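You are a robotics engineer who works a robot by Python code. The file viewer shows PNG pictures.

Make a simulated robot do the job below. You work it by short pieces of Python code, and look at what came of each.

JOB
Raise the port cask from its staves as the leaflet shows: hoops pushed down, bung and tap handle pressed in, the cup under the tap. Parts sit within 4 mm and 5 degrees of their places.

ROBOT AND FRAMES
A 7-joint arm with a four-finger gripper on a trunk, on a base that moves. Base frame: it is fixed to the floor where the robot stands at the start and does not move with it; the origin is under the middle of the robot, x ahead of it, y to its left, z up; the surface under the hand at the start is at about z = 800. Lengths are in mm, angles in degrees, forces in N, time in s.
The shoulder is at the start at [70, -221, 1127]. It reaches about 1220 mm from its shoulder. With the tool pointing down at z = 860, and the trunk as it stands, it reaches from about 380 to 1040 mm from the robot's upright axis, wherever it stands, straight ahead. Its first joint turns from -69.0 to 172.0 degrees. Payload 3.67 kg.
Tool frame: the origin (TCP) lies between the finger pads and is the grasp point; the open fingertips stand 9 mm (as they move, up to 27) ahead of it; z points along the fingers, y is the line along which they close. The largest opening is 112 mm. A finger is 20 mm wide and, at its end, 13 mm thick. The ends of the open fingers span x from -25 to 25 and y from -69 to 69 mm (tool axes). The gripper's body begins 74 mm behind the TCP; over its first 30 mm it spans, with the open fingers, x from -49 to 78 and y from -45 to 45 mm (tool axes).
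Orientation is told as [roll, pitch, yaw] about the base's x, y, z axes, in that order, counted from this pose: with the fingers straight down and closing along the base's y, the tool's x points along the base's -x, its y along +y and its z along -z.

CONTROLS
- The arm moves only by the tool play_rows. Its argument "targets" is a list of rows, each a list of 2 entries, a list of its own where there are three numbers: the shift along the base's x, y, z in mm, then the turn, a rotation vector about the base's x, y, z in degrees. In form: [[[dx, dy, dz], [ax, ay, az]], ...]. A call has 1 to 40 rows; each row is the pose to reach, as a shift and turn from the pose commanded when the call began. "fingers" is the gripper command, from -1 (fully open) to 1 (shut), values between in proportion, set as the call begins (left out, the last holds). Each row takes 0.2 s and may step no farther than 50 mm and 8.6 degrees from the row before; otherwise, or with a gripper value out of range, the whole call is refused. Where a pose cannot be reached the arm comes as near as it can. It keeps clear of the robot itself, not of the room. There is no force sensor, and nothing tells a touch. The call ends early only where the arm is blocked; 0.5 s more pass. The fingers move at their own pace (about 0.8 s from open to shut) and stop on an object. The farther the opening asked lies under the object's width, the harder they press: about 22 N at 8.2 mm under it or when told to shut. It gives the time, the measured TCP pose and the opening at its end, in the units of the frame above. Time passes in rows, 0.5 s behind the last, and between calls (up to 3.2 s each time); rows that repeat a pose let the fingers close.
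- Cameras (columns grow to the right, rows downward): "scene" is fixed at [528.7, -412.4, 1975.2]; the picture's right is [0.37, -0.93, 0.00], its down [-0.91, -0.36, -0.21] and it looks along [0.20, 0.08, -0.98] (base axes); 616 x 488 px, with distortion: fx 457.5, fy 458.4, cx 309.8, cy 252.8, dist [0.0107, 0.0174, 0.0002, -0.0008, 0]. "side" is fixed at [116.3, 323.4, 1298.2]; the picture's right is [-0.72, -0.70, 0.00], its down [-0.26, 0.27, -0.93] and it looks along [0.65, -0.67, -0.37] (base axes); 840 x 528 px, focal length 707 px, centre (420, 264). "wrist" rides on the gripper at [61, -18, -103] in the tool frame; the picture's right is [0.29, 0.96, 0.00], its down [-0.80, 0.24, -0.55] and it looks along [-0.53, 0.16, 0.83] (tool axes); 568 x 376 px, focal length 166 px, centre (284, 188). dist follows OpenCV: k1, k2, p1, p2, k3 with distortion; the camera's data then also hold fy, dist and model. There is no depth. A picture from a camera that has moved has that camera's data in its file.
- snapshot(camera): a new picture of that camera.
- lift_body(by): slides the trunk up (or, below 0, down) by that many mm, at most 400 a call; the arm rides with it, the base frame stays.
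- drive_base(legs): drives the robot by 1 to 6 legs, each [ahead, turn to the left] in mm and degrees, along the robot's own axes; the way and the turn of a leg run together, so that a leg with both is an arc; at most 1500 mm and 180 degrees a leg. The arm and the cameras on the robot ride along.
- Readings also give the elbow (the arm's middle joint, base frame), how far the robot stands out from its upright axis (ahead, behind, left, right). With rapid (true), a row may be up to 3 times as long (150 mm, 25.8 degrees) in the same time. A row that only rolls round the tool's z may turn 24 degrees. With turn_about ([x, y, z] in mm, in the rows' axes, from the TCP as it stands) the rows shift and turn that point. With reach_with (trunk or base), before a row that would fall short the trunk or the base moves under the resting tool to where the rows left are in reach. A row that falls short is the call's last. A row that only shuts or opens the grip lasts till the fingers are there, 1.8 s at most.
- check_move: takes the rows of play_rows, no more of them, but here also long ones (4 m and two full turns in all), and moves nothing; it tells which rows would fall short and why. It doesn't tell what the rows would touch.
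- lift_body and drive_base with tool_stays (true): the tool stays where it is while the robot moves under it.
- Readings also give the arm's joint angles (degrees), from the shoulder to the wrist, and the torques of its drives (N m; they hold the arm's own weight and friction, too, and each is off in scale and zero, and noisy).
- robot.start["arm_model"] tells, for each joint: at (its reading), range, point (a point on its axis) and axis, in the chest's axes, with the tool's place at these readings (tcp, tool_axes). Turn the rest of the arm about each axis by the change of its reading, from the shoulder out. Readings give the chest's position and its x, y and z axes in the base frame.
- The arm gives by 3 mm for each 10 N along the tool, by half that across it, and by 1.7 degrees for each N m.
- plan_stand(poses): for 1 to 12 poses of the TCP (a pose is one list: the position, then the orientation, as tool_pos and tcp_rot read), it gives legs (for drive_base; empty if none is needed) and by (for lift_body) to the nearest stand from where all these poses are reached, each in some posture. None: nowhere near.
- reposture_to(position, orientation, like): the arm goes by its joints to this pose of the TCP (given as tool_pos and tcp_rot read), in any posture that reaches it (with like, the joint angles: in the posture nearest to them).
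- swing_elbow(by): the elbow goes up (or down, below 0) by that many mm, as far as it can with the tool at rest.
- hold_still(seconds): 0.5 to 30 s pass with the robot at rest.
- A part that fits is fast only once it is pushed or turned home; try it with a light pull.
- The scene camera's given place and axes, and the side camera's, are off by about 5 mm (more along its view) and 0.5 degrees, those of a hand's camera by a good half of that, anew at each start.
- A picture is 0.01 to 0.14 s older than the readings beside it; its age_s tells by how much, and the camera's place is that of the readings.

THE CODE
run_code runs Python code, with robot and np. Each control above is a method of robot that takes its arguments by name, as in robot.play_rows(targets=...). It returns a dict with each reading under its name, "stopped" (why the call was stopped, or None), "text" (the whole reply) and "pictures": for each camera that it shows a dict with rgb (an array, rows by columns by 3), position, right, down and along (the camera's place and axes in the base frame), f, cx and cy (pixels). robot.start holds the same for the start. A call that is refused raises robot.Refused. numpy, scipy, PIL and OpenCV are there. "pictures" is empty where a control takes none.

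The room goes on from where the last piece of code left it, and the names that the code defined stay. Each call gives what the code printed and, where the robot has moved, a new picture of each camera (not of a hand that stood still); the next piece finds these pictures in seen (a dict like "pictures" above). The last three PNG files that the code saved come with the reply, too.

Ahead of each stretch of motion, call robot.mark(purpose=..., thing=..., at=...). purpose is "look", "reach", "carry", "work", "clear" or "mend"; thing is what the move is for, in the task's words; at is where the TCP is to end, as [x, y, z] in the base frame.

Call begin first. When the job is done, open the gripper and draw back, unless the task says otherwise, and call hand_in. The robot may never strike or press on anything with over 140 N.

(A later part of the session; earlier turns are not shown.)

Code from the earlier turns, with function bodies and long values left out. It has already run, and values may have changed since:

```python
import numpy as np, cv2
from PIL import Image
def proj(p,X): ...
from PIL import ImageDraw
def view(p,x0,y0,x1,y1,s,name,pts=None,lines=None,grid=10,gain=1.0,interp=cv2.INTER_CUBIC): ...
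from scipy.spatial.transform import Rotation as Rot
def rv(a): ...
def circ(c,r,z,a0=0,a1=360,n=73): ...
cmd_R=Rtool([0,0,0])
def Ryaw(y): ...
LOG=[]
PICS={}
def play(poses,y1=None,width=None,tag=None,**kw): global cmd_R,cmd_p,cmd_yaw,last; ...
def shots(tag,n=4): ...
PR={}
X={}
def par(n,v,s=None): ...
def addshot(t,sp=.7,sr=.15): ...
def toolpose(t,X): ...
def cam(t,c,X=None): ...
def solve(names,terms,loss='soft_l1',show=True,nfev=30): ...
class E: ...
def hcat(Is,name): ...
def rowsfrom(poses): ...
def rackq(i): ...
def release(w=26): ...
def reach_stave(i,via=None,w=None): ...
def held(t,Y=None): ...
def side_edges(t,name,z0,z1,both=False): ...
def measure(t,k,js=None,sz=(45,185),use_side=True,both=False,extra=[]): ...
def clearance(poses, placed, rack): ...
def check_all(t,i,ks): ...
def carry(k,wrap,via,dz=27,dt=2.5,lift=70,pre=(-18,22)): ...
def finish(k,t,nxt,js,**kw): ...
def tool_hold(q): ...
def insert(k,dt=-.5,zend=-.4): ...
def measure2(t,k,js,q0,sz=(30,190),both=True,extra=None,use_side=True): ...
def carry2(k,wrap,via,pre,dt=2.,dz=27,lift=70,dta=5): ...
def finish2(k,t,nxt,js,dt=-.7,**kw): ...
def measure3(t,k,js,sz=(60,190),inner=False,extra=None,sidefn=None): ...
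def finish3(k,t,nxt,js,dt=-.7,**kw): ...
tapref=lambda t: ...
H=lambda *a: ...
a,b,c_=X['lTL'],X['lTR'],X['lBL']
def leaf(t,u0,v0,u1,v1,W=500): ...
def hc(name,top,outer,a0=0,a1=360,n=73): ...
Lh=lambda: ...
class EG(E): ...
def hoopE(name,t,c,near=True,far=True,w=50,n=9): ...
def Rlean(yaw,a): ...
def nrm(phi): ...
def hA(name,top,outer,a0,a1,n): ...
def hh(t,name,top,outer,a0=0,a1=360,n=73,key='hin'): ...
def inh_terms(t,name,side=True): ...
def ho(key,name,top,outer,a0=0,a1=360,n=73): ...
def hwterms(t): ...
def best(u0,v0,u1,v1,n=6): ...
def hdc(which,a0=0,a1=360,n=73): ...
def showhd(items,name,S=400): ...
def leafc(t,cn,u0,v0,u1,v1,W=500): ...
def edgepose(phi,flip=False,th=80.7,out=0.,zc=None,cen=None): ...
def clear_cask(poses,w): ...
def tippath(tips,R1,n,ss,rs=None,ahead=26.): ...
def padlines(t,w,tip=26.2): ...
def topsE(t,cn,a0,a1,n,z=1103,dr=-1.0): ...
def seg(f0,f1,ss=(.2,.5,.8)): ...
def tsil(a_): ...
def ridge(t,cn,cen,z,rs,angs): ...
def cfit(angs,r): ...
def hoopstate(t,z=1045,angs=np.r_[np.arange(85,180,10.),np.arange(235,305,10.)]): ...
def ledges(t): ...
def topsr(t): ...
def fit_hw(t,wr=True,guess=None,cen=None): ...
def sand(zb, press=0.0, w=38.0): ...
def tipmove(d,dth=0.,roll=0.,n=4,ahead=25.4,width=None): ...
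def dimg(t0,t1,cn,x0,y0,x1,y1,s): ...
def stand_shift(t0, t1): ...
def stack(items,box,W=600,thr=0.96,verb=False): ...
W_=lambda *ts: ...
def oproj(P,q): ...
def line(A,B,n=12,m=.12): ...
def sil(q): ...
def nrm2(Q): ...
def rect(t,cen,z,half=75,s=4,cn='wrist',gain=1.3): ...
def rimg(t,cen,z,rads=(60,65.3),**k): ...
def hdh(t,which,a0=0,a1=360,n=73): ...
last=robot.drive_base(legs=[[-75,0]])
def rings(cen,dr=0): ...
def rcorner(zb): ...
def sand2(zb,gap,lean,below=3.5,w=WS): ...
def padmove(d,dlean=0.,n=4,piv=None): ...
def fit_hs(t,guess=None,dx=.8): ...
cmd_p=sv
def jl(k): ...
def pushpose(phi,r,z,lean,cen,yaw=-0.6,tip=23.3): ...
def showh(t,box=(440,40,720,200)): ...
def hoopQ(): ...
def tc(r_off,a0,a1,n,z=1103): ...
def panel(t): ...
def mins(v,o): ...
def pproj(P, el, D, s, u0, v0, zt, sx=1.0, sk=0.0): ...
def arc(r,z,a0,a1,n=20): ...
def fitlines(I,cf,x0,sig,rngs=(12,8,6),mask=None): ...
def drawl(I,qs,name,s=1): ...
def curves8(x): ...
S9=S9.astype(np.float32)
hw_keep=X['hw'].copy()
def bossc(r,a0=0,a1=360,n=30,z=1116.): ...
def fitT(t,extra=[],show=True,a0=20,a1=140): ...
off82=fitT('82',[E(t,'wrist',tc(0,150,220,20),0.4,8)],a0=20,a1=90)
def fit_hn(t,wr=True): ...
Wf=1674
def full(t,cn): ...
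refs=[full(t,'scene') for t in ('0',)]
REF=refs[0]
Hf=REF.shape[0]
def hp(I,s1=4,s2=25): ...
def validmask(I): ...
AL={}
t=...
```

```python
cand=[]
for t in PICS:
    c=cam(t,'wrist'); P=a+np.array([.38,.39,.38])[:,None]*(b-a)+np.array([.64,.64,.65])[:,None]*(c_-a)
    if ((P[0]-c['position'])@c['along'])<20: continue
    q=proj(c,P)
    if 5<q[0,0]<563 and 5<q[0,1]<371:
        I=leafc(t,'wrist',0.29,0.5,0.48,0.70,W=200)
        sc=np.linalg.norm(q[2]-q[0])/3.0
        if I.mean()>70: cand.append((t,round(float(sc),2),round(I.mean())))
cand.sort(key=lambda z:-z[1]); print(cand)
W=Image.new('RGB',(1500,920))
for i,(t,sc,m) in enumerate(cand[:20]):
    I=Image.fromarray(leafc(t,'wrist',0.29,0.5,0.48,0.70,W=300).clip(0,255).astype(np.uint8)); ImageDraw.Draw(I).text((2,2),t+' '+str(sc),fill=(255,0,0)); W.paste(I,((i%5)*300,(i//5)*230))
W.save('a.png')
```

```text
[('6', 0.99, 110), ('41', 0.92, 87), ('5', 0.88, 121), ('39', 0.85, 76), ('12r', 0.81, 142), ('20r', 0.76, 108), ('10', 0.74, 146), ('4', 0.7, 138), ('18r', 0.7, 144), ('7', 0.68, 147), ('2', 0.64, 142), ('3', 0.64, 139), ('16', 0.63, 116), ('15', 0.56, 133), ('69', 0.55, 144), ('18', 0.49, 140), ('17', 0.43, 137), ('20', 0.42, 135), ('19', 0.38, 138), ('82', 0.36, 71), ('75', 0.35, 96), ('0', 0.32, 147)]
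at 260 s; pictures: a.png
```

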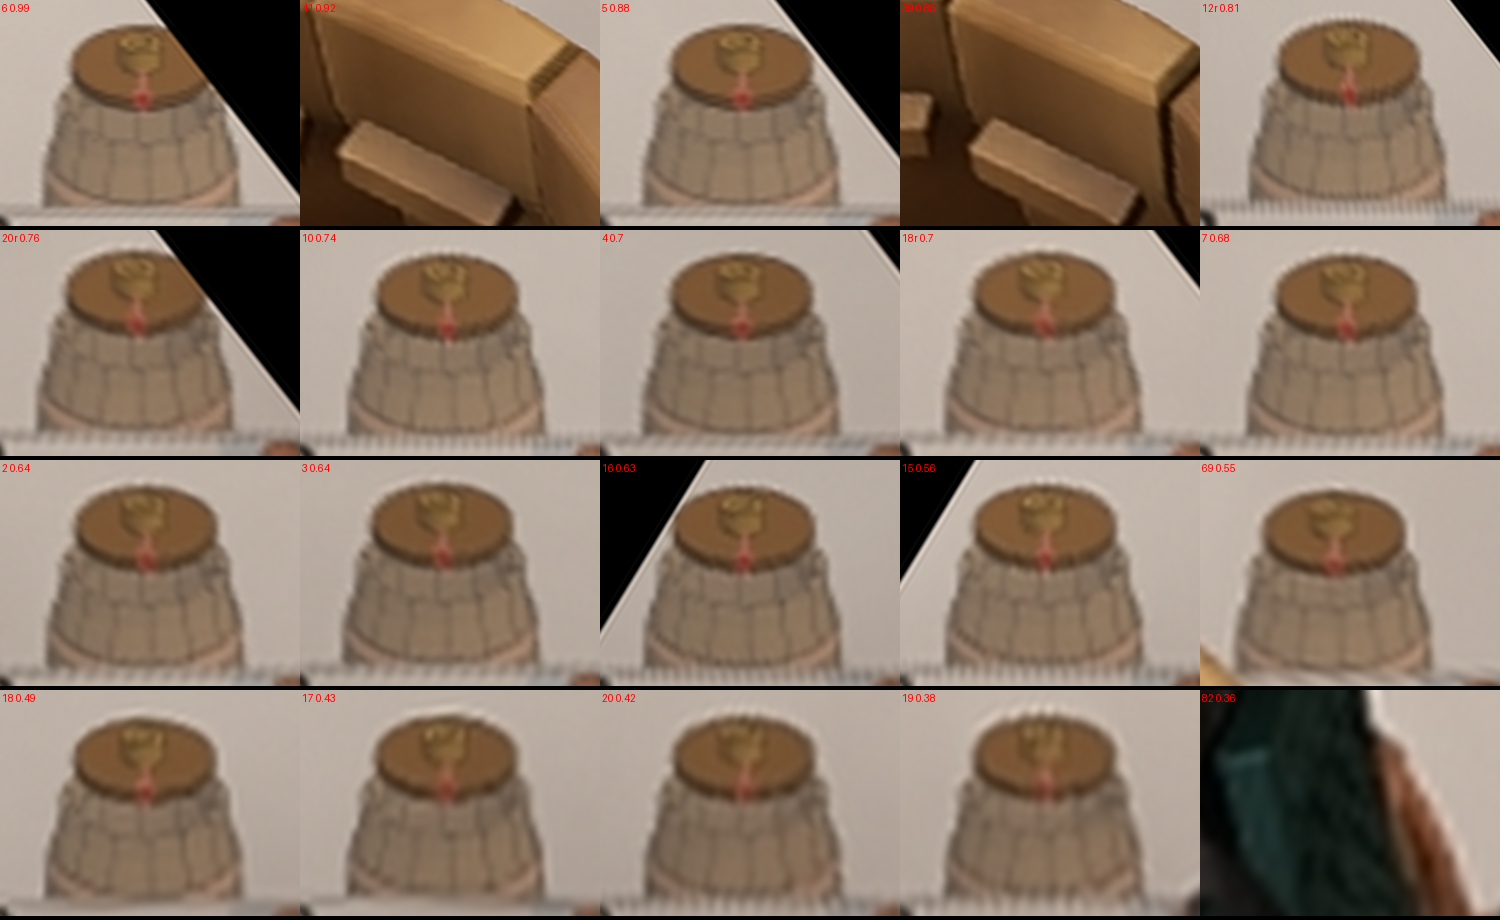

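```python
box6=(0.30,0.505,0.455,0.695)
S6=stack([(t,'wrist') for t in ('4','12r','10','18r','7','2','16','15','69')],box6,W=900,thr=0.85).astype(np.float32)
S6b=stack([(t,'wrist') for t in ('5','6')],box6,W=900,thr=0.8).astype(np.float32)
def curves6(x):
    el,s,u0,v0,sx,sk,Rs,zl=x; cp=(el,1e6,s,u0,v0,1103.,sx,sk)
    vl=lambda sg: np.array([[sg*(88.7-.17*k),0,zl+k] for k in np.linspace(2,12,6)])
    L=[arc(Rs-1.5,1103,-55,50,30),arc(84.8,zl+15.9,-70,-20,24),arc(84.8,zl+15.9,20,70,24),vl(-1),vl(1)]
    return [pproj(P,*cp) for P in L]
for S_,nm in ((S6,'a.png'),(S6b,'b.png')):
    J=((S_-70)/(230-70)*255).clip(0,255)
    x,sd,r=fitlines(S_,curves6,np.array([31.8,4.05,450,338,1,0,75.2,1031]),np.array([.3,.2,20,20,.01,.02,.1,8]),(20,14,10))
    print(x.round(2),sd.round(2),r); 
    Jm=Image.fromarray(J.astype(np.uint8)); d=ImageDraw.Draw(Jm)
    for q in curves6(x): d.line([tuple(p) for p in q],fill=(0,255,0))
    Jm.save(nm)
```

```text
['4', '12r', '10', '18r', '7', '2', '69']
['5', '6']
[  31.89    3.94  454.64  350.66    0.99    0.01   75.2  1028.58] [0.3  0.05 1.52 2.41 0.01 0.   0.1  0.87] 2.193288595178252
[  31.29    3.83  462.32  354.83    1.01   -0.02   75.19 1026.31] [0.55 0.05 0.57 1.73 0.01 0.   0.1  1.14] 2.1509922709857268
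at 260 s; pictures: a.png, b.png
```

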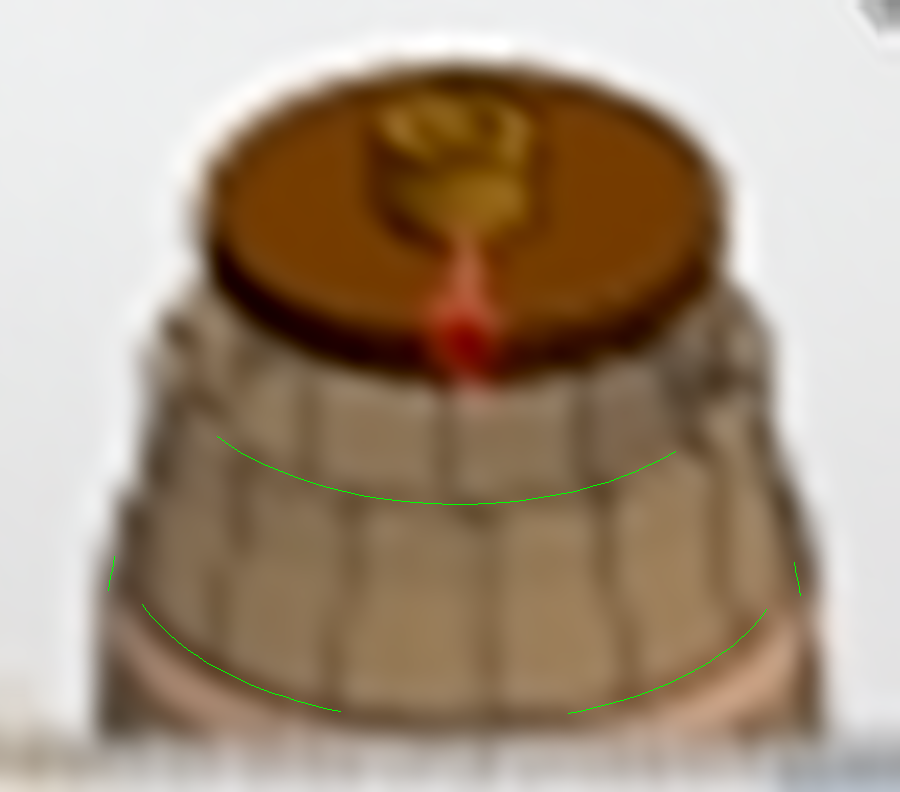

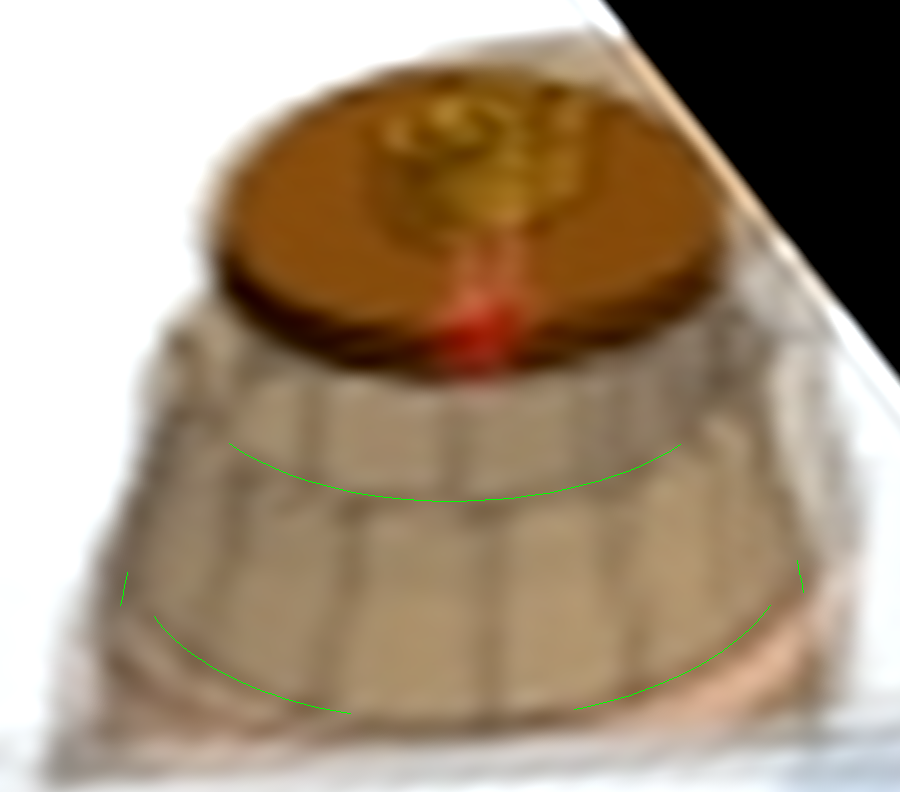

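```python
t='82'
par('tp3',[656.5,-400.1,1103,0,0,74.6],[.3,.3,3,1,1,.3])
def tp3(a0,a1,n,dr=0,dz=0):
    def f(X):
        d=X['tp3']; return circ([0,0],d[5]+dr,dz,a0,a1,n)@rv([d[3],d[4],0]).T+d[:3]
    return f
terms=[E(t,'side',tp3(60,200,40),0.4,4),E(t,'side',tp3(340,400,20),0.4,4),E(t,'side',tp3(225,245,6),0.4,4)]
for rng in (1.5,1.2,1.2):
    for t_ in terms: t_.find(rng)
    solve(['tp3'],terms,show=False)
solve(['tp3'],terms)
X['hn'][:]=[656.5,-400.1,1077,0,0]
for use in ('bot','top','both'):
    terms=[]
    if use!='top': terms+=[E(t,'side',ho('hn','ht',0,1,58,208,40),0.4,4)]
    if use!='bot': terms+=[E(t,'side',ho('hn','ht',1,1,62,205,40),0.4,4)]
    for rng in (1.5,1.2,1.2):
        for t_ in terms: t_.find(rng)
        solve(['hn'],terms,show=False)
    solve(['hn'],terms)
    print(use,'top z at 0,45..',ho('hn','ht',1,0,0,315,8)(X)[:,2].round(1))
Is=[view(cam(t,'side'),444,128,484,176,14,None,lines=[ho('hn','ht',1,1,10,235,200)(X),ho('hn','ht',0,1,30,235,200)(X),(tp3(0,360,200)(X),(255,0,255))],grid=10),
    view(cam(t,'side'),544,128,584,176,14,None,lines=[ho('hn','ht',1,1,10,255,200)(X),ho('hn','ht',0,1,30,235,200)(X),(tp3(0,360,200)(X),(255,0,255))],grid=10)]
hcat(Is,'a.png')
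Is=[view(cam(t,'side'),444,128,484,176,14,None,grid=10),view(cam(t,'side'),544,128,584,176,14,None,grid=10)]
hcat(Is,'b.png')
```

```text
rms 0.5189272094333631 72
tp3 [ 656.38 -400.19 1102.26   -0.5    -0.36   74.56] +- [0.22 0.26 0.11 0.11 0.09 0.18]
rms 0.20035571663031607 45
hn [ 656.54 -400.07 1076.05    1.      0.44] +- [0.27 0.29 0.35 0.26 0.21]
bot top z at 0,45.. [1093.2 1094.3 1095.1 1095.1 1094.3 1093.2 1092.4 1092.4]
rms 0.6664683105584127 44
hn [ 656.47 -400.12 1076.1     1.25    0.85] +- [0.29 0.3  0.4  0.27 0.23]
top top z at 0,45.. [1092.7 1094.2 1095.5 1095.8 1094.9 1093.4 1092.2 1091.9]
rms 0.6434716603821055 84
hn [ 656.52 -400.04 1075.99    1.2     0.65] +- [0.26 0.28 0.28 0.2  0.16]
both top z at 0,45.. [1092.8 1094.2 1095.3 1095.4 1094.6 1093.2 1092.1 1092. ]
at 260 s; pictures: a.png, b.png
```

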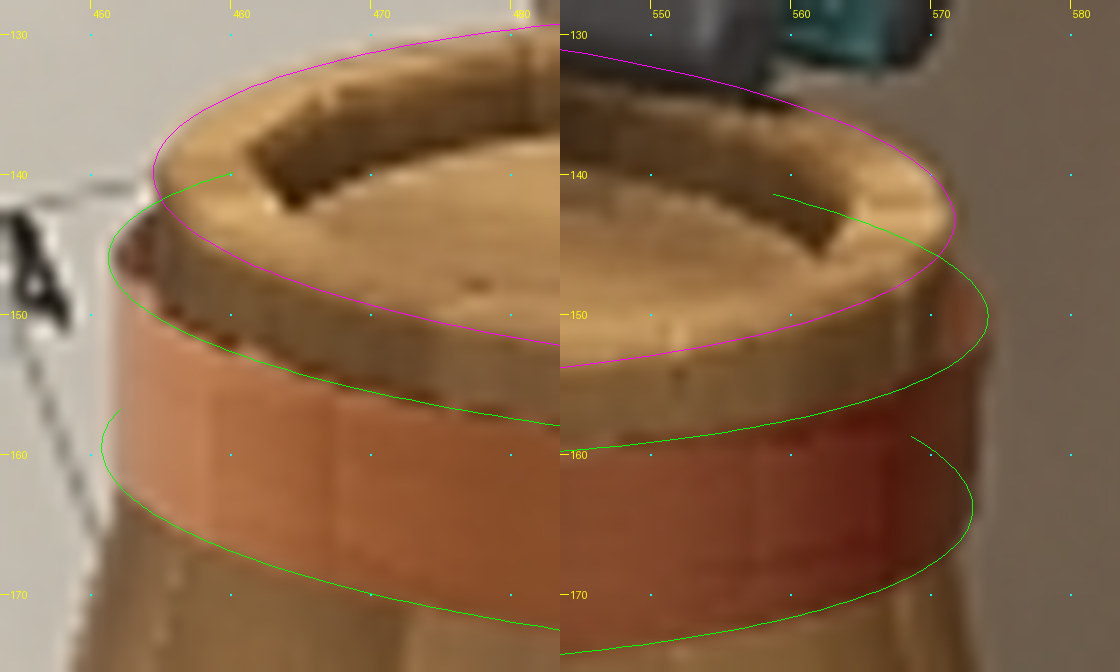

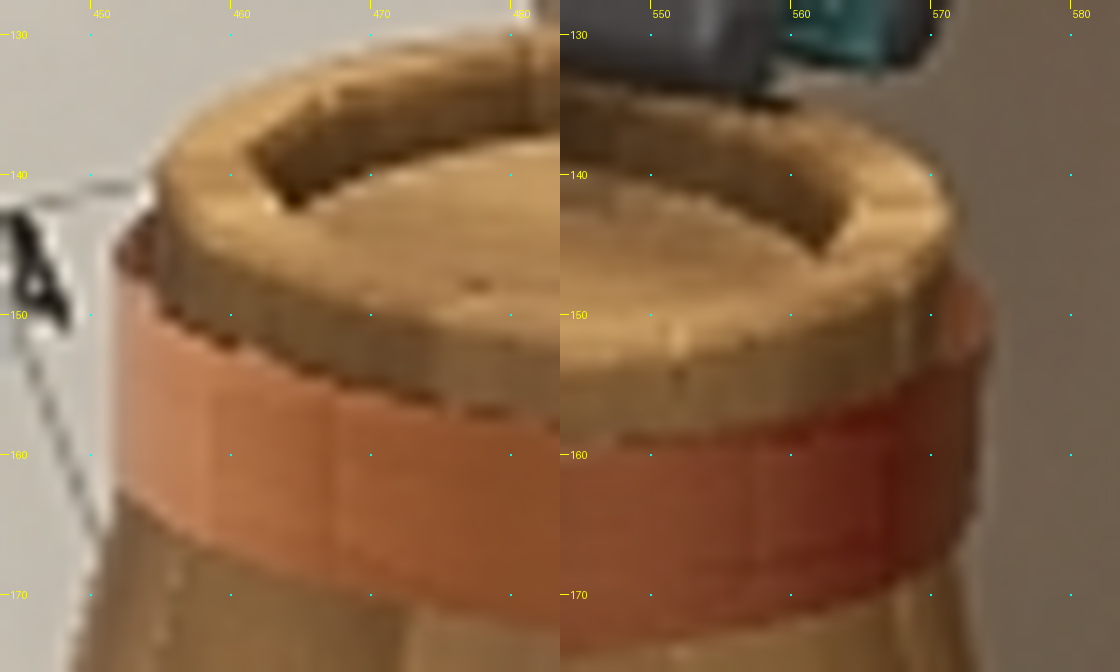

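```python
def rimpose(r,z,lean,w=30.,off=off82):
    R=rv([lean,0,0])@Ryaw(0); pt=np.array([0,-w/2,26.4])
    return np.array([656.5,-400.1-r,z])-R@pt-off,R
ps=[rimpose(88,1108,4),rimpose(80,1107.5,7),rimpose(77.5,1104,8),rimpose(76.6,1099,8),rimpose(75.2,1095,8),rimpose(75.0,1091,8),rimpose(75.0,1086.3,8)]
print(cmd_p.round(1)); print([p.round(1) for p,R in ps])
robot.mark(purpose='work',thing='narrow hoop',at=[float(v) for v in ps[-1][0]+off82+[0,0,6]])
play(ps,0,width=30)
shots('83'); addshot('83',3,.3); t='83'
fit_hn('83',False); hw_keep=X['hw'].copy(); fit_hs('83',[1027.5,0,1],0.3)
I3=view(cam(t,'side'),435,70,615,230,6,'c.png',lines=[ho('hn','ht',1,1,30,235)(X),ho('hn','ht',0,1,30,235)(X)]+padlines(t,30,26.4),grid=20)
I1=view(cam(t,'wrist'),240,60,490,260,4.6,'a.png',grid=20)
```

```text
[ 658.8 -474.9 1128.5]
[array([ 657.7, -471.8, 1132.9]), array([ 657.7, -465.3, 1133.1]), array([ 657.7, -463.3, 1129.8]), array([ 657.7, -462.4, 1124.8]), array([ 657.7, -461. , 1120.8]), array([ 657.7, -460.8, 1116.8]), array([ 657.7, -460.8, 1112.1])]
t=262.1 cmd [ 657.7 -460.8 1112.1] err [-1.9 -3.8  9.8] rot err [-0.3  0.  -0.2] w 29.9 j [138.9, 69.1, 54.1, 102.7, -65.5, -93.2, 30.0]
83 hn [ 656.43 -400.12 1075.83    1.47    0.6 ] top z at 0,45.. [1092.7 1094.4 1095.5 1095.5 1094.3 1092.7 1091.6 1091.6]
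83 hw [ 656.59 -399.82 1027.11    0.33    1.28] z at 0,45,.. [1025.2 1026.1 1027.6 1028.8 1029.  1028.1 1026.6 1025.4]
at 262 s; pictures: scene, wrist, side, c.png, a.png
```

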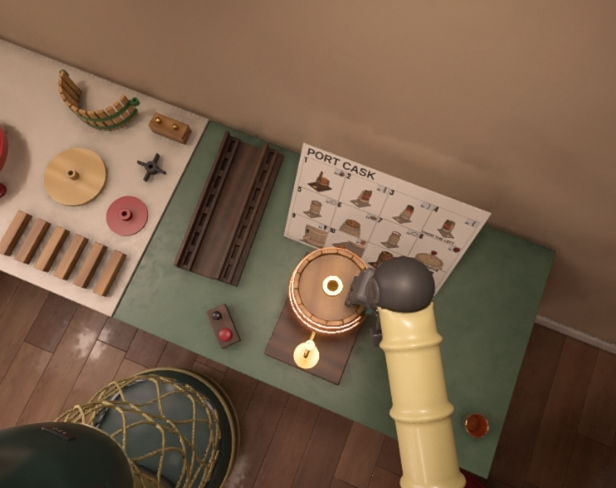

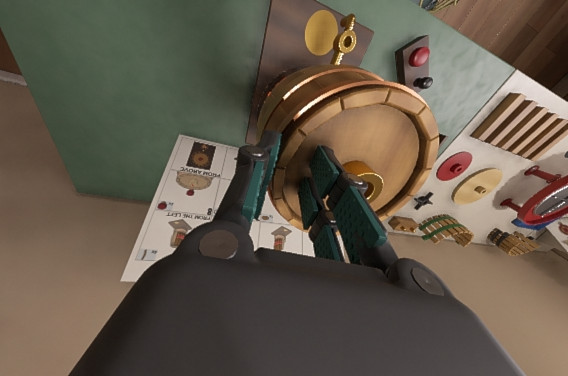

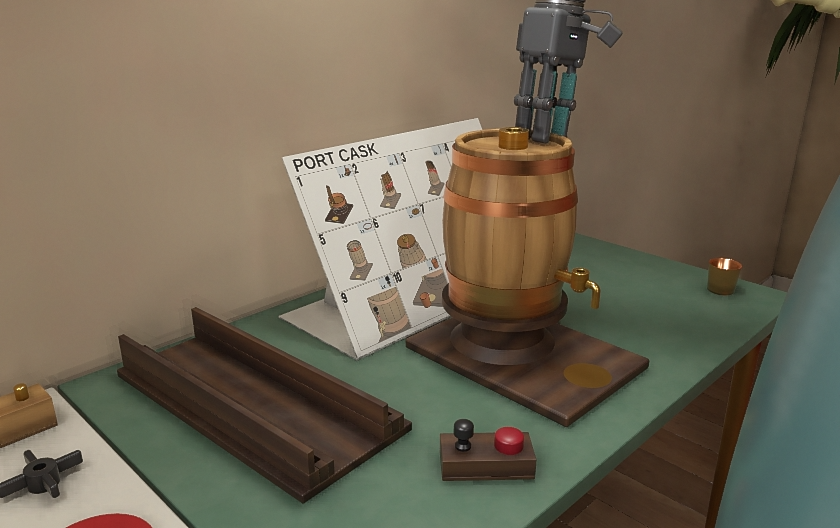

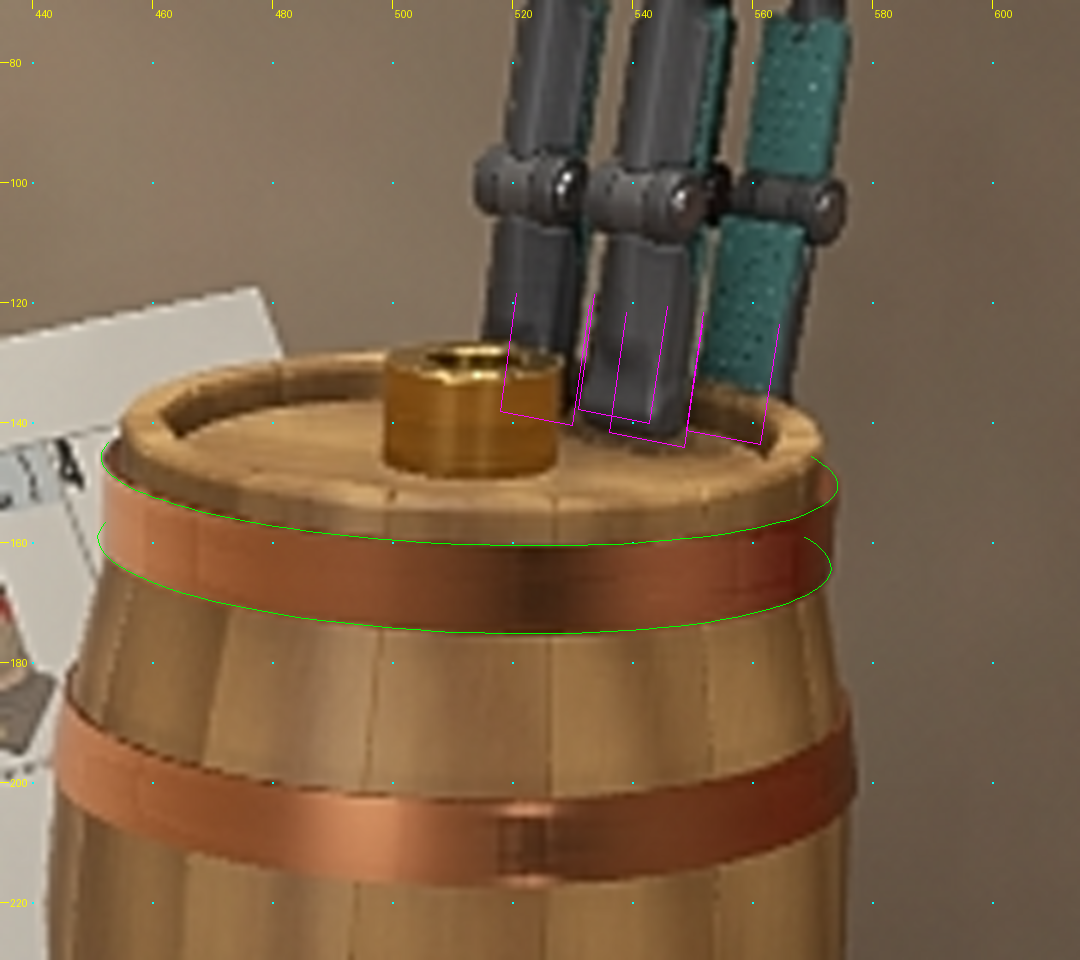

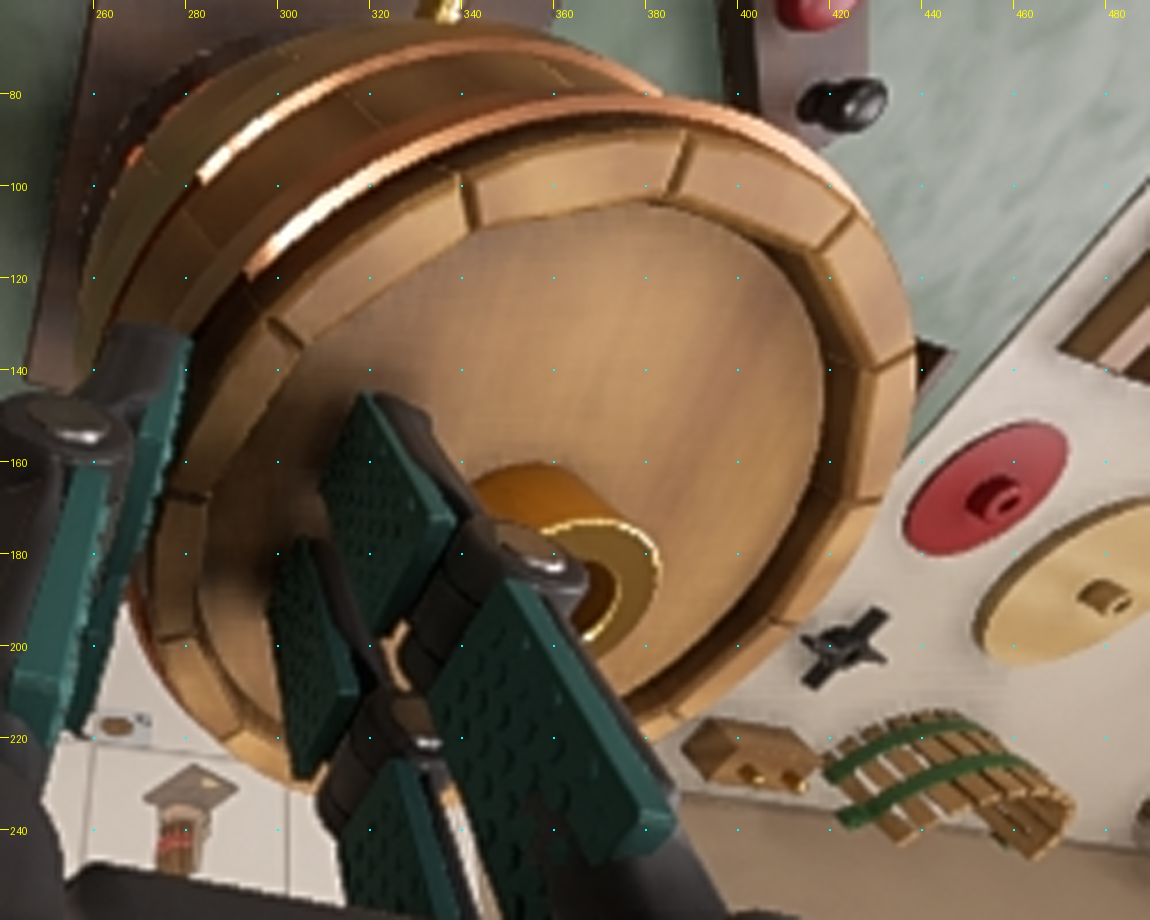

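```python
i0=[i for i,L in enumerate(LOG) if np.allclose(L['cmd_p'],PICS['41']['wrist']['cp'])][-1]
for L in LOG[i0:i0+17]:
    r=L['r']; R=L['cmd_R']; d=L['cmd_p'][:2]-np.array([654.5,-400.9])
    print(r['time'],L['cmd_p'].round(1),'r',np.hypot(*d).round(1),'phi',(np.degrees(np.arctan2(d[1],d[0]))%360).round(1),'z',R[:,2].round(3),'y',R[:,1].round(3),'err',(np.array(r['tool_pos'])-L['cmd_p']).round(1),'w',r['width'],r['joint angles'],r.get('elbow'))
for t in ('43','44','45','46','47','48','49'):
    fit_hs(t,[1030,0,0],-1.7)
X['hw']=hw_keep.copy()
print(last['text'])
I1=view(cam('44','wrist'),150,20,450,260,3.6,'a.png',grid=20)
I1=view(cam('44','side'),440,100,840,330,3,'b.png',grid=20)
```

```text
172.3 [ 574.4 -400.  1131. ] r 80.1 phi 179.4 z [-0.17  0.   -0.99] y [-0.99  0.    0.17] err [-0.7 -0.5  3.2] w 16.3 [146.3, 65.8, 48.8, 113.5, -60.8, -100.0, -48.8] [221.3, -685.7, 1310.7]
175.9 [ 543.6 -451.7 1040.3] r 122.0 phi 204.6 z [ 0.89  0.42 -0.16] y [-0.15 -0.07 -0.99] err [-3.6 -0.7 -0.1] w 24.4 [147.1, 128.8, 48.0, 138.5, -96.3, -38.3, -99.7] [-74.6, -642.4, 858.5]
176.8 [ 555.8 -445.3 1040.4] r 108.2 phi 204.2 z [ 0.89  0.42 -0.16] y [-0.15 -0.07 -0.99] err [-3.9 -1.2  0.2] w 24.4 [148.7, 127.4, 45.8, 138.2, -99.0, -37.6, -97.0] [-62.9, -649.0, 860.1]
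177.9 [ 556.5 -444.9 1040.2] r 107.4 phi 204.2 z [ 0.89  0.42 -0.16] y [-0.15 -0.07 -0.99] err [-4.4 -1.5 -0. ] w 17.6 [148.6, 127.4, 45.8, 138.0, -98.3, -37.5, -97.7] [-62.5, -648.5, 859.0]
179.1 [ 557.3 -445.2 1049.2] r 106.8 phi 204.5 z [ 0.89  0.42 -0.16] y [-0.15 -0.07 -0.99] err [-4.3 -2.1 -0.8] w 17.2 [148.8, 126.4, 46.4, 137.9, -97.8, -38.0, -96.8] [-55.4, -655.0, 867.0]
180.4 [ 556.3 -447.3 1049.7] r 108.6 phi 205.3 z [ 0.9   0.42 -0.11] y [-0.1  -0.05 -0.99] err [-2.  -1.  -0.6] w 17.2 [149.1, 127.9, 45.5, 137.7, -97.1, -35.2, -99.3] [-63.6, -649.5, 857.1]
181.3 [ 554.8 -448.5 1055.7] r 110.4 phi 205.5 z [ 0.9   0.42 -0.11] y [-0.1  -0.05 -0.99] err [-2.4 -1.2 -0.3] w 17.2 [149.6, 127.8, 46.2, 137.8, -96.6, -36.1, -99.0] [-59.0, -648.1, 855.7]
182.0 [ 554.8 -448.5 1050.7] r 110.4 phi 205.5 z [ 0.9   0.42 -0.11] y [-0.1  -0.05 -0.99] err [-2.8 -0.5  1.6] w 17.2 [149.4, 128.4, 45.6, 137.7, -96.5, -35.1, -99.9] [-63.4, -643.4, 854.0]
183.3 [ 549.4 -451.  1051.4] r 116.4 phi 205.5 z [ 0.9   0.42 -0.11] y [-0.1  -0.05 -0.99] err [-2.5 -0.6 -0.1] w 37.9 [148.6, 128.7, 46.8, 138.0, -95.7, -35.9, -100.3] [-64.1, -642.0, 850.7]
188.0 [ 584.6 -399.6 1049.3] r 69.9 phi 179.0 z [-0.14  0.   -0.99] y [-0.99  0.01  0.14] err [-3.  -1.8  0.6] w 37.9 [133.9, 69.6, 55.2, 116.6, -68.8, -96.0, -46.5] [235.0, -695.5, 1257.7]
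188.9 [ 592.9 -399.4 1049.8] r 61.6 phi 178.6 z [-0.12  0.   -0.99] y [-0.99  0.01  0.12] err [-4.8 -1.9 -0. ] w 40.4 [133.8, 69.0, 55.1, 116.0, -69.1, -95.3, -46.7] [237.2, -696.5, 1261.1]
190.3 [ 594.6 -399.4 1059.8] r 59.9 phi 178.6 z [-0.12  0.   -0.99] y [-0.99  0.01  0.12] err [-4.  -2.6 -0.1] w 40.0 [134.4, 68.7, 55.3, 115.4, -68.4, -96.1, -46.9] [237.7, -695.9, 1266.2]
191.2 [ 588.1 -399.4 1059.8] r 66.4 phi 178.7 z [-0.12  0.   -0.99] y [-0.99  0.01  0.12] err [ 0.  -0.7  0.1] w 38.1 [134.8, 69.0, 55.3, 115.9, -68.5, -96.1, -46.6] [237.4, -697.2, 1263.9]
196.2 [ 839. -794.  890.] r 434.2 phi 295.1 z [ 0. -0. -1.] y [-0.97  0.26  0.  ] err [-0.8 -3.4 -0.6] w 38.1 [103.5, 54.4, 54.4, 42.3, -66.3, -80.0, -91.6] [392.3, -629.0, 1178.8]
199.2 [ 912.5 -791.1  839.2] r 467.8 phi 303.5 z [ 0. -0. -1.] y [-0.97  0.26  0.  ] err [-0.9 -2.4 -0.4] w 54.0 [100.2, 54.3, 53.4, 42.7, -64.7, -76.0, -91.5] [471.2, -628.7, 1163.1]
200.0 [ 912.5 -791.1  839.2] r 467.8 phi 303.5 z [ 0. -0. -1.] y [-0.97  0.26  0.  ] err [-0.9 -2.9  0.4] w 35.3 [100.1, 54.2, 53.4, 42.5, -64.5, -76.0, -91.7] [471.0, -626.5, 1163.2]
202.0 [ 912.5 -791.1  909.2] r 467.8 phi 303.5 z [ 0. -0. -1.] y [-0.97  0.26  0.  ] err [-1.1 -2.8  1. ] w 35.3 [106.4, 55.1, 53.6, 44.8, -67.3, -81.0, -89.9] [457.3, -631.9, 1195.9]
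43 hw [ 653.77 -400.18 1027.33    0.54   -0.78] z at 0,45,.. [1028.5 1028.7 1028.1 1027.1 1026.2 1025.9 1026.5 1027.6]
44 hw [ 654.36 -400.53 1028.15    0.17   -0.17] z at 0,45,.. [1028.4 1028.5 1028.4 1028.1 1027.9 1027.8 1027.9 1028.2]
45 hw [ 655.11 -399.06 1031.93   -1.1     1.94] z at 0,45,.. [1029.  1028.7 1030.3 1032.8 1034.8 1035.2 1033.6 1031. ]
46 hw [ 656.18 -399.5  1032.92   -1.85    2.54] z at 0,45,.. [1029.1 1028.3 1030.1 1033.7 1036.7 1037.6 1035.7 1032.2]
47 hw [ 655.44 -401.05 1027.21    2.58    4.52] z at 0,45,.. [1020.4 1025.1 1031.1 1034.8 1034.  1029.3 1023.3 1019.7]
48 hw [ 655.43 -400.58 1033.8    -2.69    3.47] z at 0,45,.. [1028.6 1027.2 1029.8 1034.6 1039.  1040.3 1037.8 1033. ]
49 hw [ 655.79 -400.7  1032.25   -2.55    3.34] z at 0,45,.. [1027.2 1026.  1028.4 1033.1 1037.3 1038.5 1036.1 1031.4]
time: 262.1
tool_pos: [655.8, -464.6, 1121.9]
tcp_rot: [7.7, 0.0, -0.2]
width: 29.9
joint angles: [138.9, 69.1, 54.1, 102.7, -65.5, -93.2, 30.0]
joint torques: [23.86, -16.63, 10.81, -2.49, 0.78, 0.54, -0.01]
elbow: [224.1, -697.7, 1272.3]
joints allow a turn about the tool's z of: [230.0, -200.0]
trunk travel left (down, up): [-574.0, 266.0]
robot x, y, heading: [-2.3, -2.1, -0.1]
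stands out: [710.0, 280.0, 300.0, 787.0]
chest position: [-2.0, -1.5, 1126.8]
chest axes: [[1.0, 0.0002, 0.0004], [-0.0002, 1.0, 0.0004], [-0.0004, -0.0004, 1.0]]
at 262 s; pictures: a.png, b.png
```

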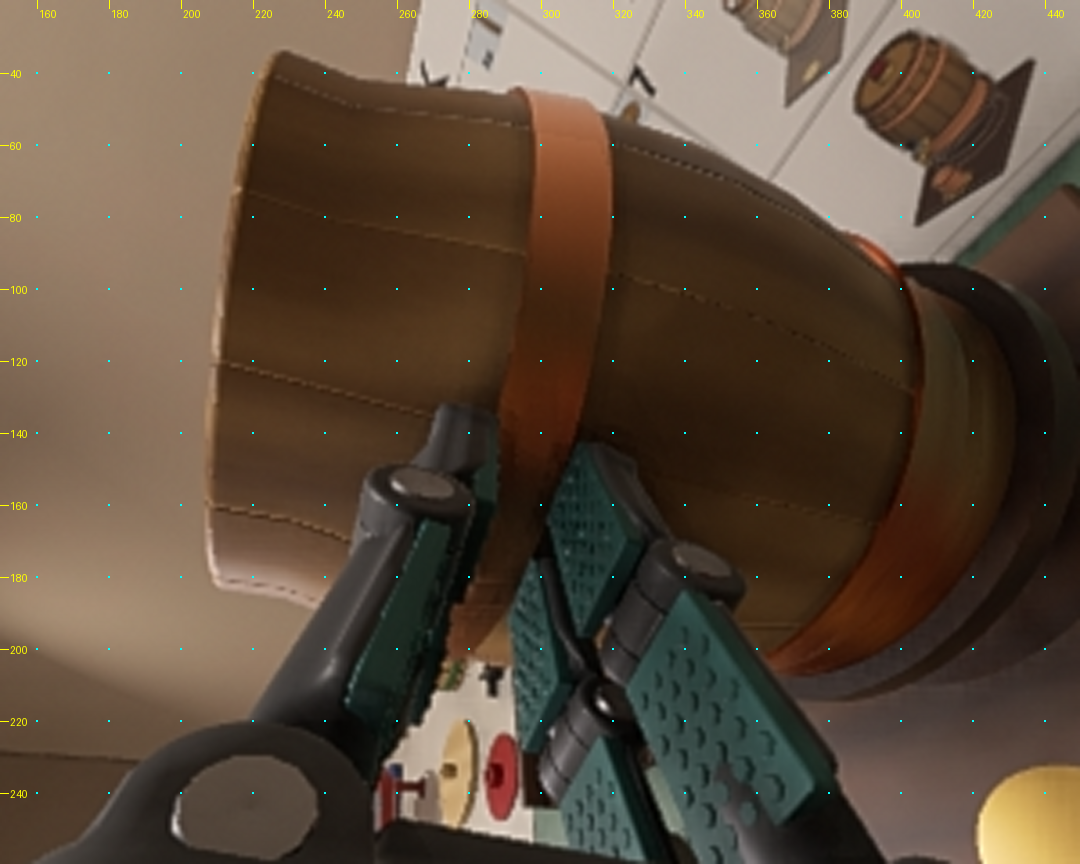

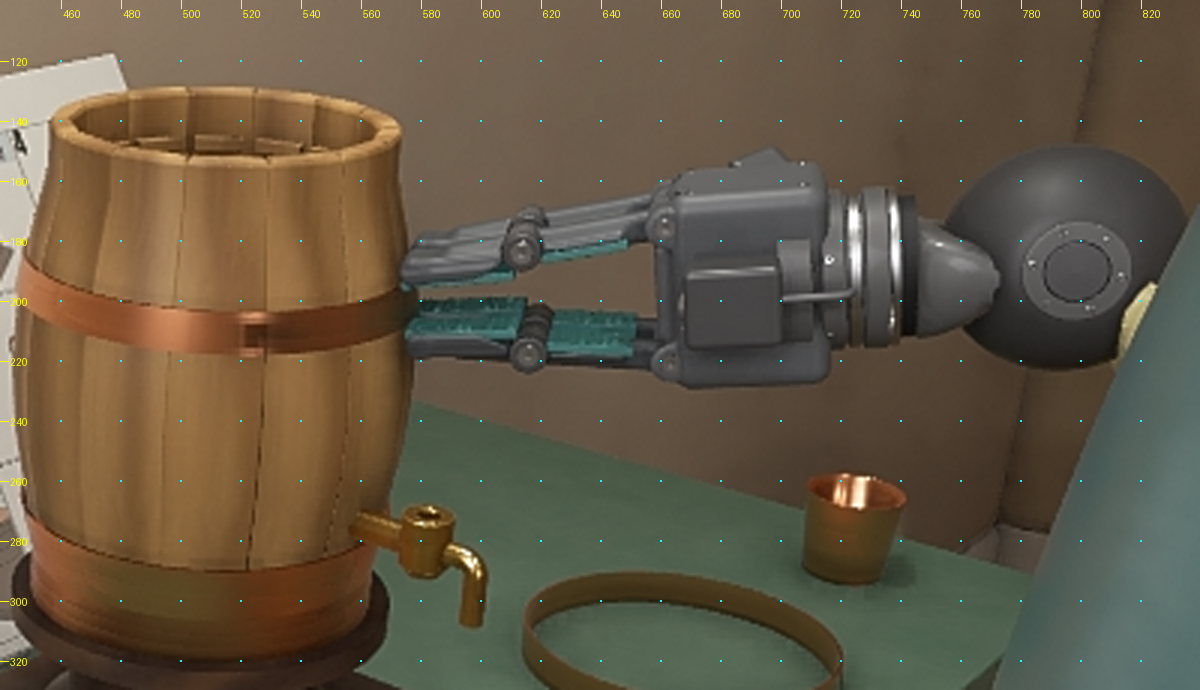

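```python
box11=(0.54,0.69,0.72,0.98)
S11=stack([(t,'wrist') for t in ('44','42','43','45','46','47','48','49')],box11,W=860,thr=0.9).astype(np.float32)
J=(S11/S11.max()); Image.fromarray((255*J**.6).astype(np.uint8)).save('a.png')
print(S11.shape)
```

```text
['44', '42', '43', '45', '46', '47', '48', '49']
(995, 860, 3)
at 262 s; pictures: a.png
```

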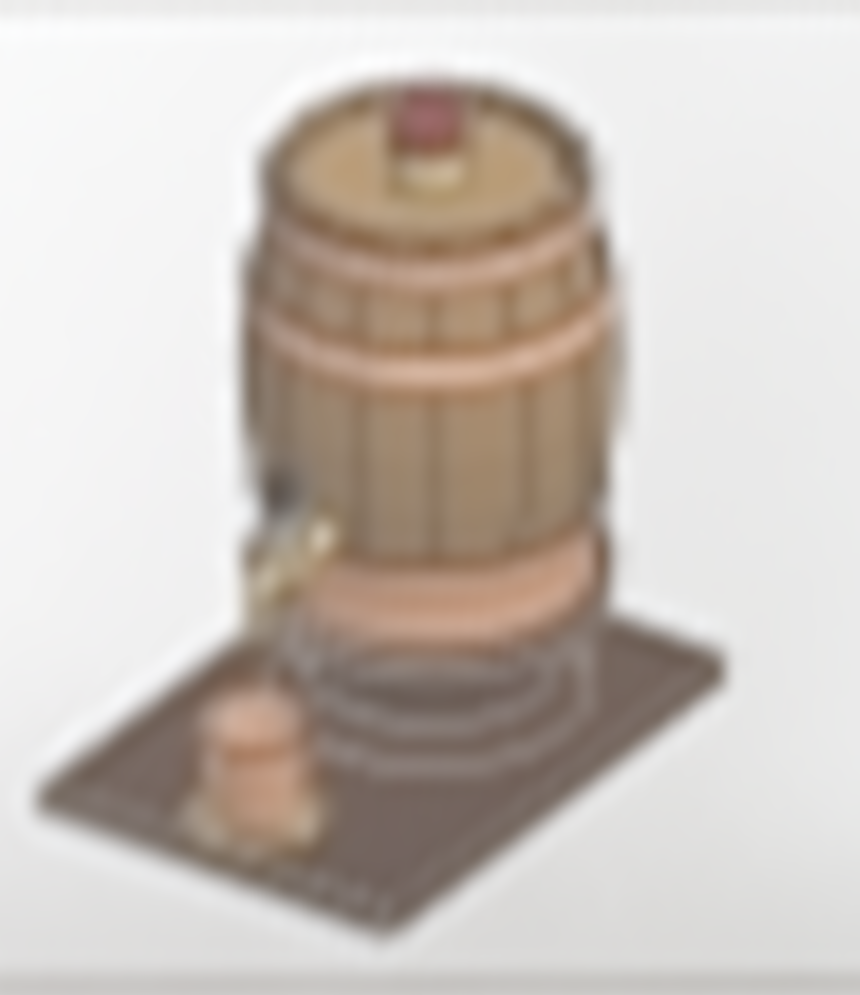

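```python
def bands(S_,x0,x1,wins):
    lin=S_[:,x0:x1].mean(1); ch=(lin[:,0]-lin[:,1])/ (lin[:,0]+lin[:,1]); ch2=lin[:,0]-1.2*lin[:,1]
    return ch,ch2,lin
ch,ch2,lin=bands(S11,385,475,None)
im=Image.new('RGB',(1200,600),(255,255,255)); d=ImageDraw.Draw(im)
ys=np.arange(180,700)
def pl(v,col,lo,hi): d.line([((y-180)*2.3,590-580*(v[y]-lo)/(hi-lo)) for y in ys],fill=col,width=2)
pl(lin[:,0],(255,0,0),0,220); pl(lin[:,1],(0,150,0),0,220); pl(ch,(0,0,255),0,.3); pl(lin[:,0]-lin[:,1],(0,0,0),0,70)
for y in range(180,700,20): d.line([((y-180)*2.3,0),((y-180)*2.3,600)],fill=(220,220,220)); d.text(((y-180)*2.3+2,2),str(y),fill=(0,0,0))
im.save('a.png')
ch,ch2,lin=bands(S9,470,550,None)
im=Image.new('RGB',(1200,600),(255,255,255)); d=ImageDraw.Draw(im)
ys=np.arange(100,950)
def pl(v,col,lo,hi): d.line([((y-100)*1.4,590-580*(v[y]-lo)/(hi-lo)) for y in ys],fill=col,width=2)
pl(lin[:,0],(255,0,0),80,280); pl(lin[:,1],(0,150,0),80,280); pl(ch,(0,0,255),-.05,.1); pl(lin[:,0]-lin[:,1],(0,0,0),-20,50)
for y in range(100,950,50): d.line([((y-100)*1.4,0),((y-100)*1.4,600)],fill=(220,220,220)); d.text(((y-100)*1.4+2,2),str(y),fill=(0,0,0))
im.save('b.png')
```

```text
at 262 s; pictures: a.png, b.png
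```

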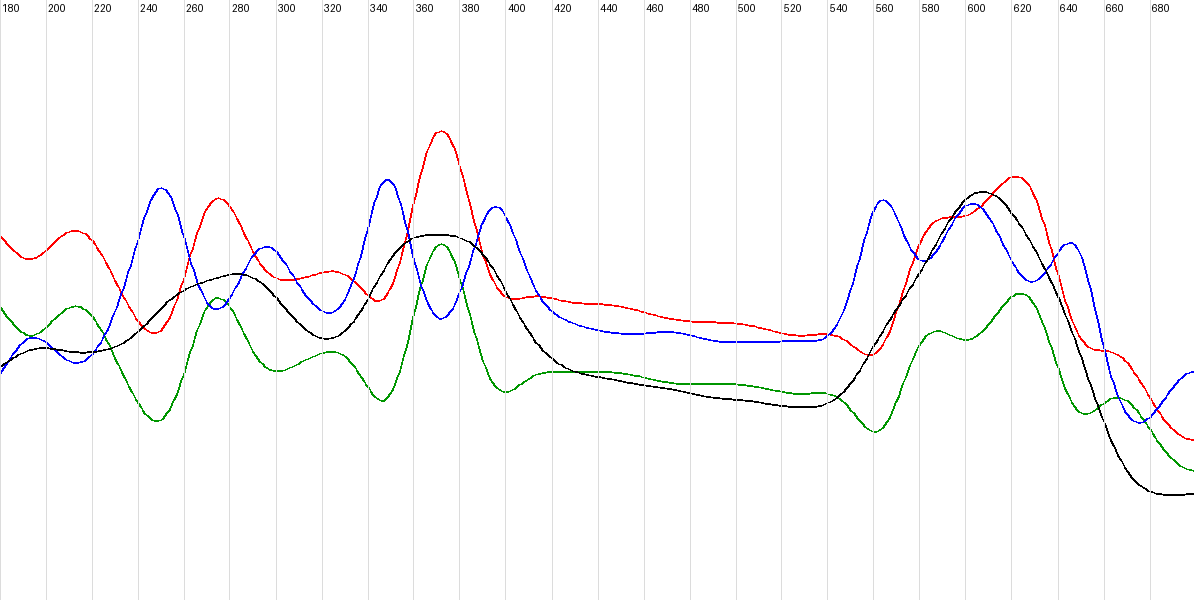

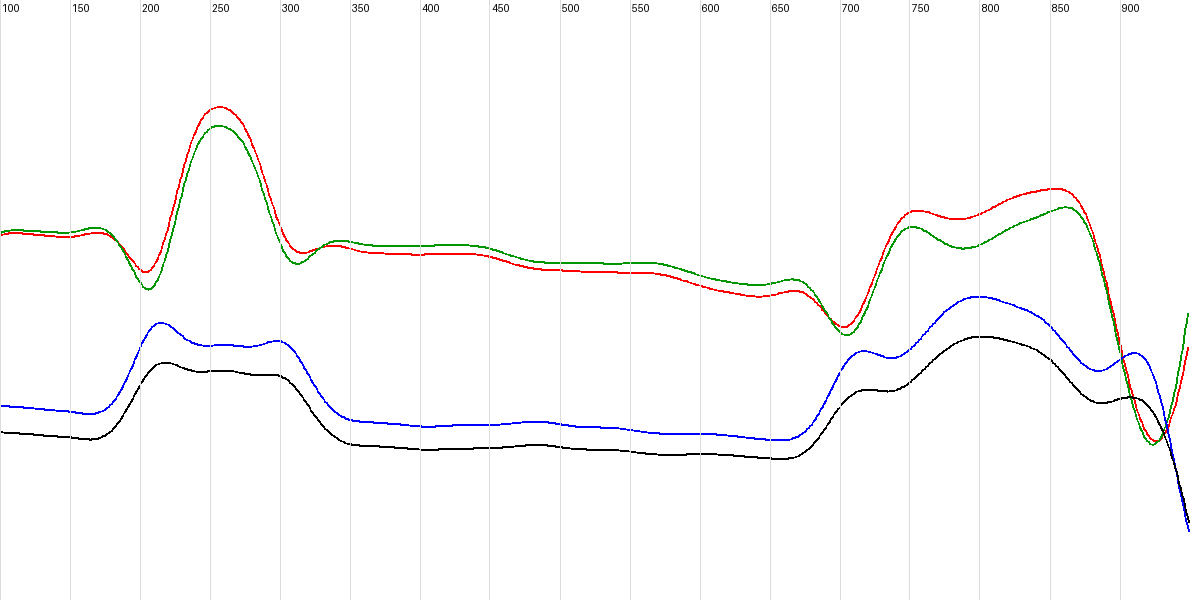

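```python
def Rside(phi,pitch):
    z=-nrm(phi)*np.cos(np.radians(pitch))+np.array([0,0,-np.sin(np.radians(pitch))])
    x=np.cross([0,0,1.],z); x/=np.linalg.norm(x); y=np.cross(z,x); return np.stack([x,y,z],1)
PHI=225; Rs9=Rside(PHI,9); print(Rs9.round(2))
Cc=np.array([656.7,-400.2,0])
offh=np.array([-2.5,-3.,2.])
pA=Cc+nrm(PHI)*125+[0,0,1040.1]-offh
t0=cmd_p+cmd_R[:,2]*26
tips=[t0+[0,-1,18],t0+[-3,-8,36],Cc+nrm(255)*100+[0,0,1118],Cc+nrm(238)*118+[0,0,1085],Cc+nrm(228)*113+[0,0,1048],pA+Rs9[:,2]*26]
n=17
ps=tippath(tips,Rs9,n,[.1,.2,.38,.6,.82,1],([0,.12,.2,.88,1],[0,0,.04,.97,1]))
print(clear_cask(ps,30))
prev=(cmd_p,cmd_R)
for p,R in ps:
    print(p.round(0),np.linalg.norm(p-prev[0]).round(0),np.degrees(Rot.from_matrix(R@prev[1].T).magnitude()).round(1)); prev=(p,R)
print(robot.check_move(targets=rowsfrom(ps))['text'])
```

```text
[[-0.71  0.11  0.7 ]
 [ 0.71  0.11  0.7 ]
 [ 0.    0.99 -0.16]]
[ 0.  3. 15. 18. 21. 23. 25. 24. 22. 24. 27. 29. 29. 27. 24. 17. 10.]
[ 658. -461. 1123.] 11.0 0.0
[ 658. -462. 1134.] 11.0 0.0
[ 655. -467. 1146.] 14.0 2.4
[ 651. -477. 1147.] 10.0 5.0
[ 642. -492. 1145.] 18.0 6.8
[ 631. -505. 1142.] 17.0 6.8
[ 620. -510. 1138.] 13.0 6.8
[ 607. -513. 1128.] 16.0 6.8
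[ 595. -516. 1116.] 18.0 6.8
[ 585. -517. 1104.] 16.0 6.8
[ 578. -517. 1091.] 14.0 6.8
[ 572. -513. 1078.] 15.0 6.8
[ 567. -508. 1065.] 15.0 6.8
[ 565. -503. 1055.] 12.0 6.8
[ 564. -497. 1047.] 10.0 6.5
[ 567. -492. 1042.] 8.0 1.2
[ 571. -486. 1038.] 8.0 1.2
every row is in reach
at 262 s; pictures: scene, wrist, side
```

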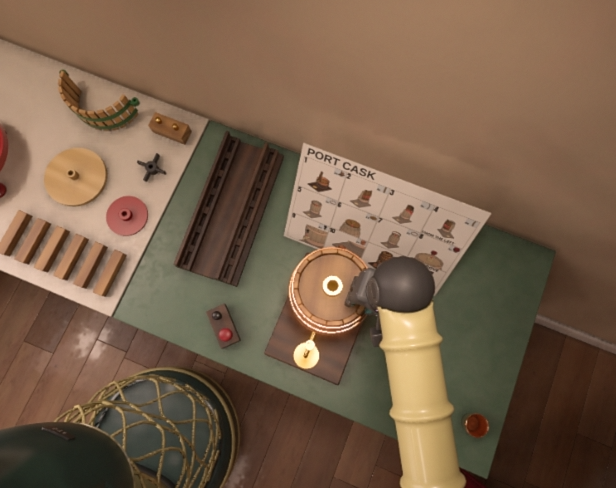

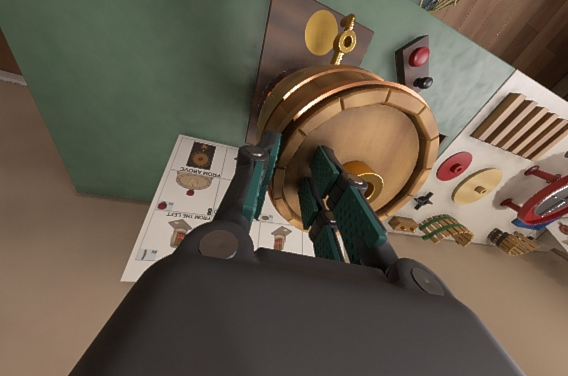

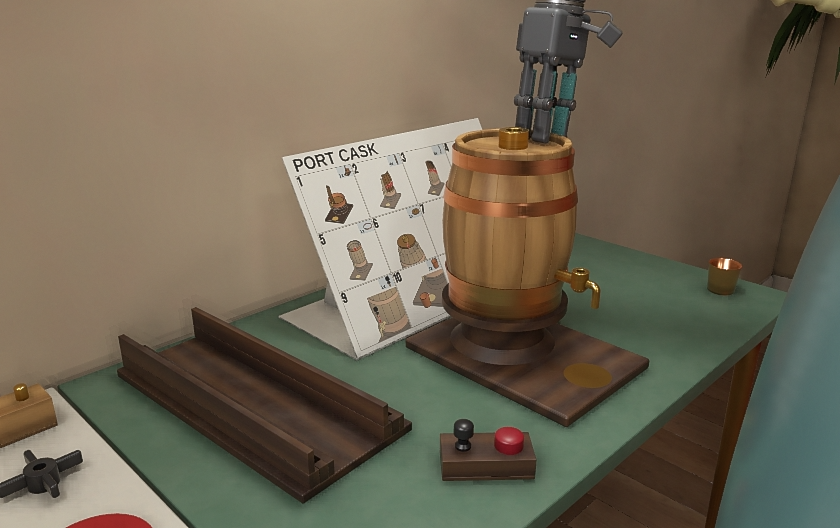

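```python
robot.mark(purpose='mend',thing='wide hoop',at=[float(v) for v in Cc+nrm(PHI)*112+[0,0,1040]])
play(ps,-45)
shots('84'); addshot('84',3,.3); t='84'
fit_hn('84',False); fit_hs('84',[1027.5,0,1],0.0)
def hwl(t,a0=150,a1=300):
    return [ho('hw','hb',1,1,a0,a1)(X),ho('hw','hb',0,1,a0,a1)(X),(ho('hn','ht',1,1,a0,a1)(X),(0,200,255)),(ho('hn','ht',0,1,a0,a1)(X),(0,200,255))]
I1=view(cam(t,'wrist'),120,0,470,290,3.3,'a.png',lines=hwl(t,150,250)+padlines(t,30,26.4),grid=20)
I3=view(cam(t,'side'),435,100,735,280,3.8,'c.png',lines=hwl(t,40,230)+padlines(t,30,26.4),grid=20)
```

```text
t=265.9 cmd [ 570.8 -485.6 1038.1] err [-2.8 -3.6  2.4] rot err [ 0.21 -0.07 -0.3 ] w 29.7 j [145.2, 119.2, 47.5, 122.5, -52.8, -44.4, 40.3]
84 hn [ 656.4  -400.13 1075.85    1.53    0.69] top z at 0,45.. [1092.7 1094.4 1095.6 1095.6 1094.5 1092.8 1091.5 1091.5]
84 hw [ 658.69 -399.88 1028.7    -0.73    0.25] z at 0,45,.. [1028.3 1027.7 1027.6 1028.2 1029.1 1029.7 1029.8 1029.2]
at 266 s; pictures: scene, wrist, side, a.png, c.png
```

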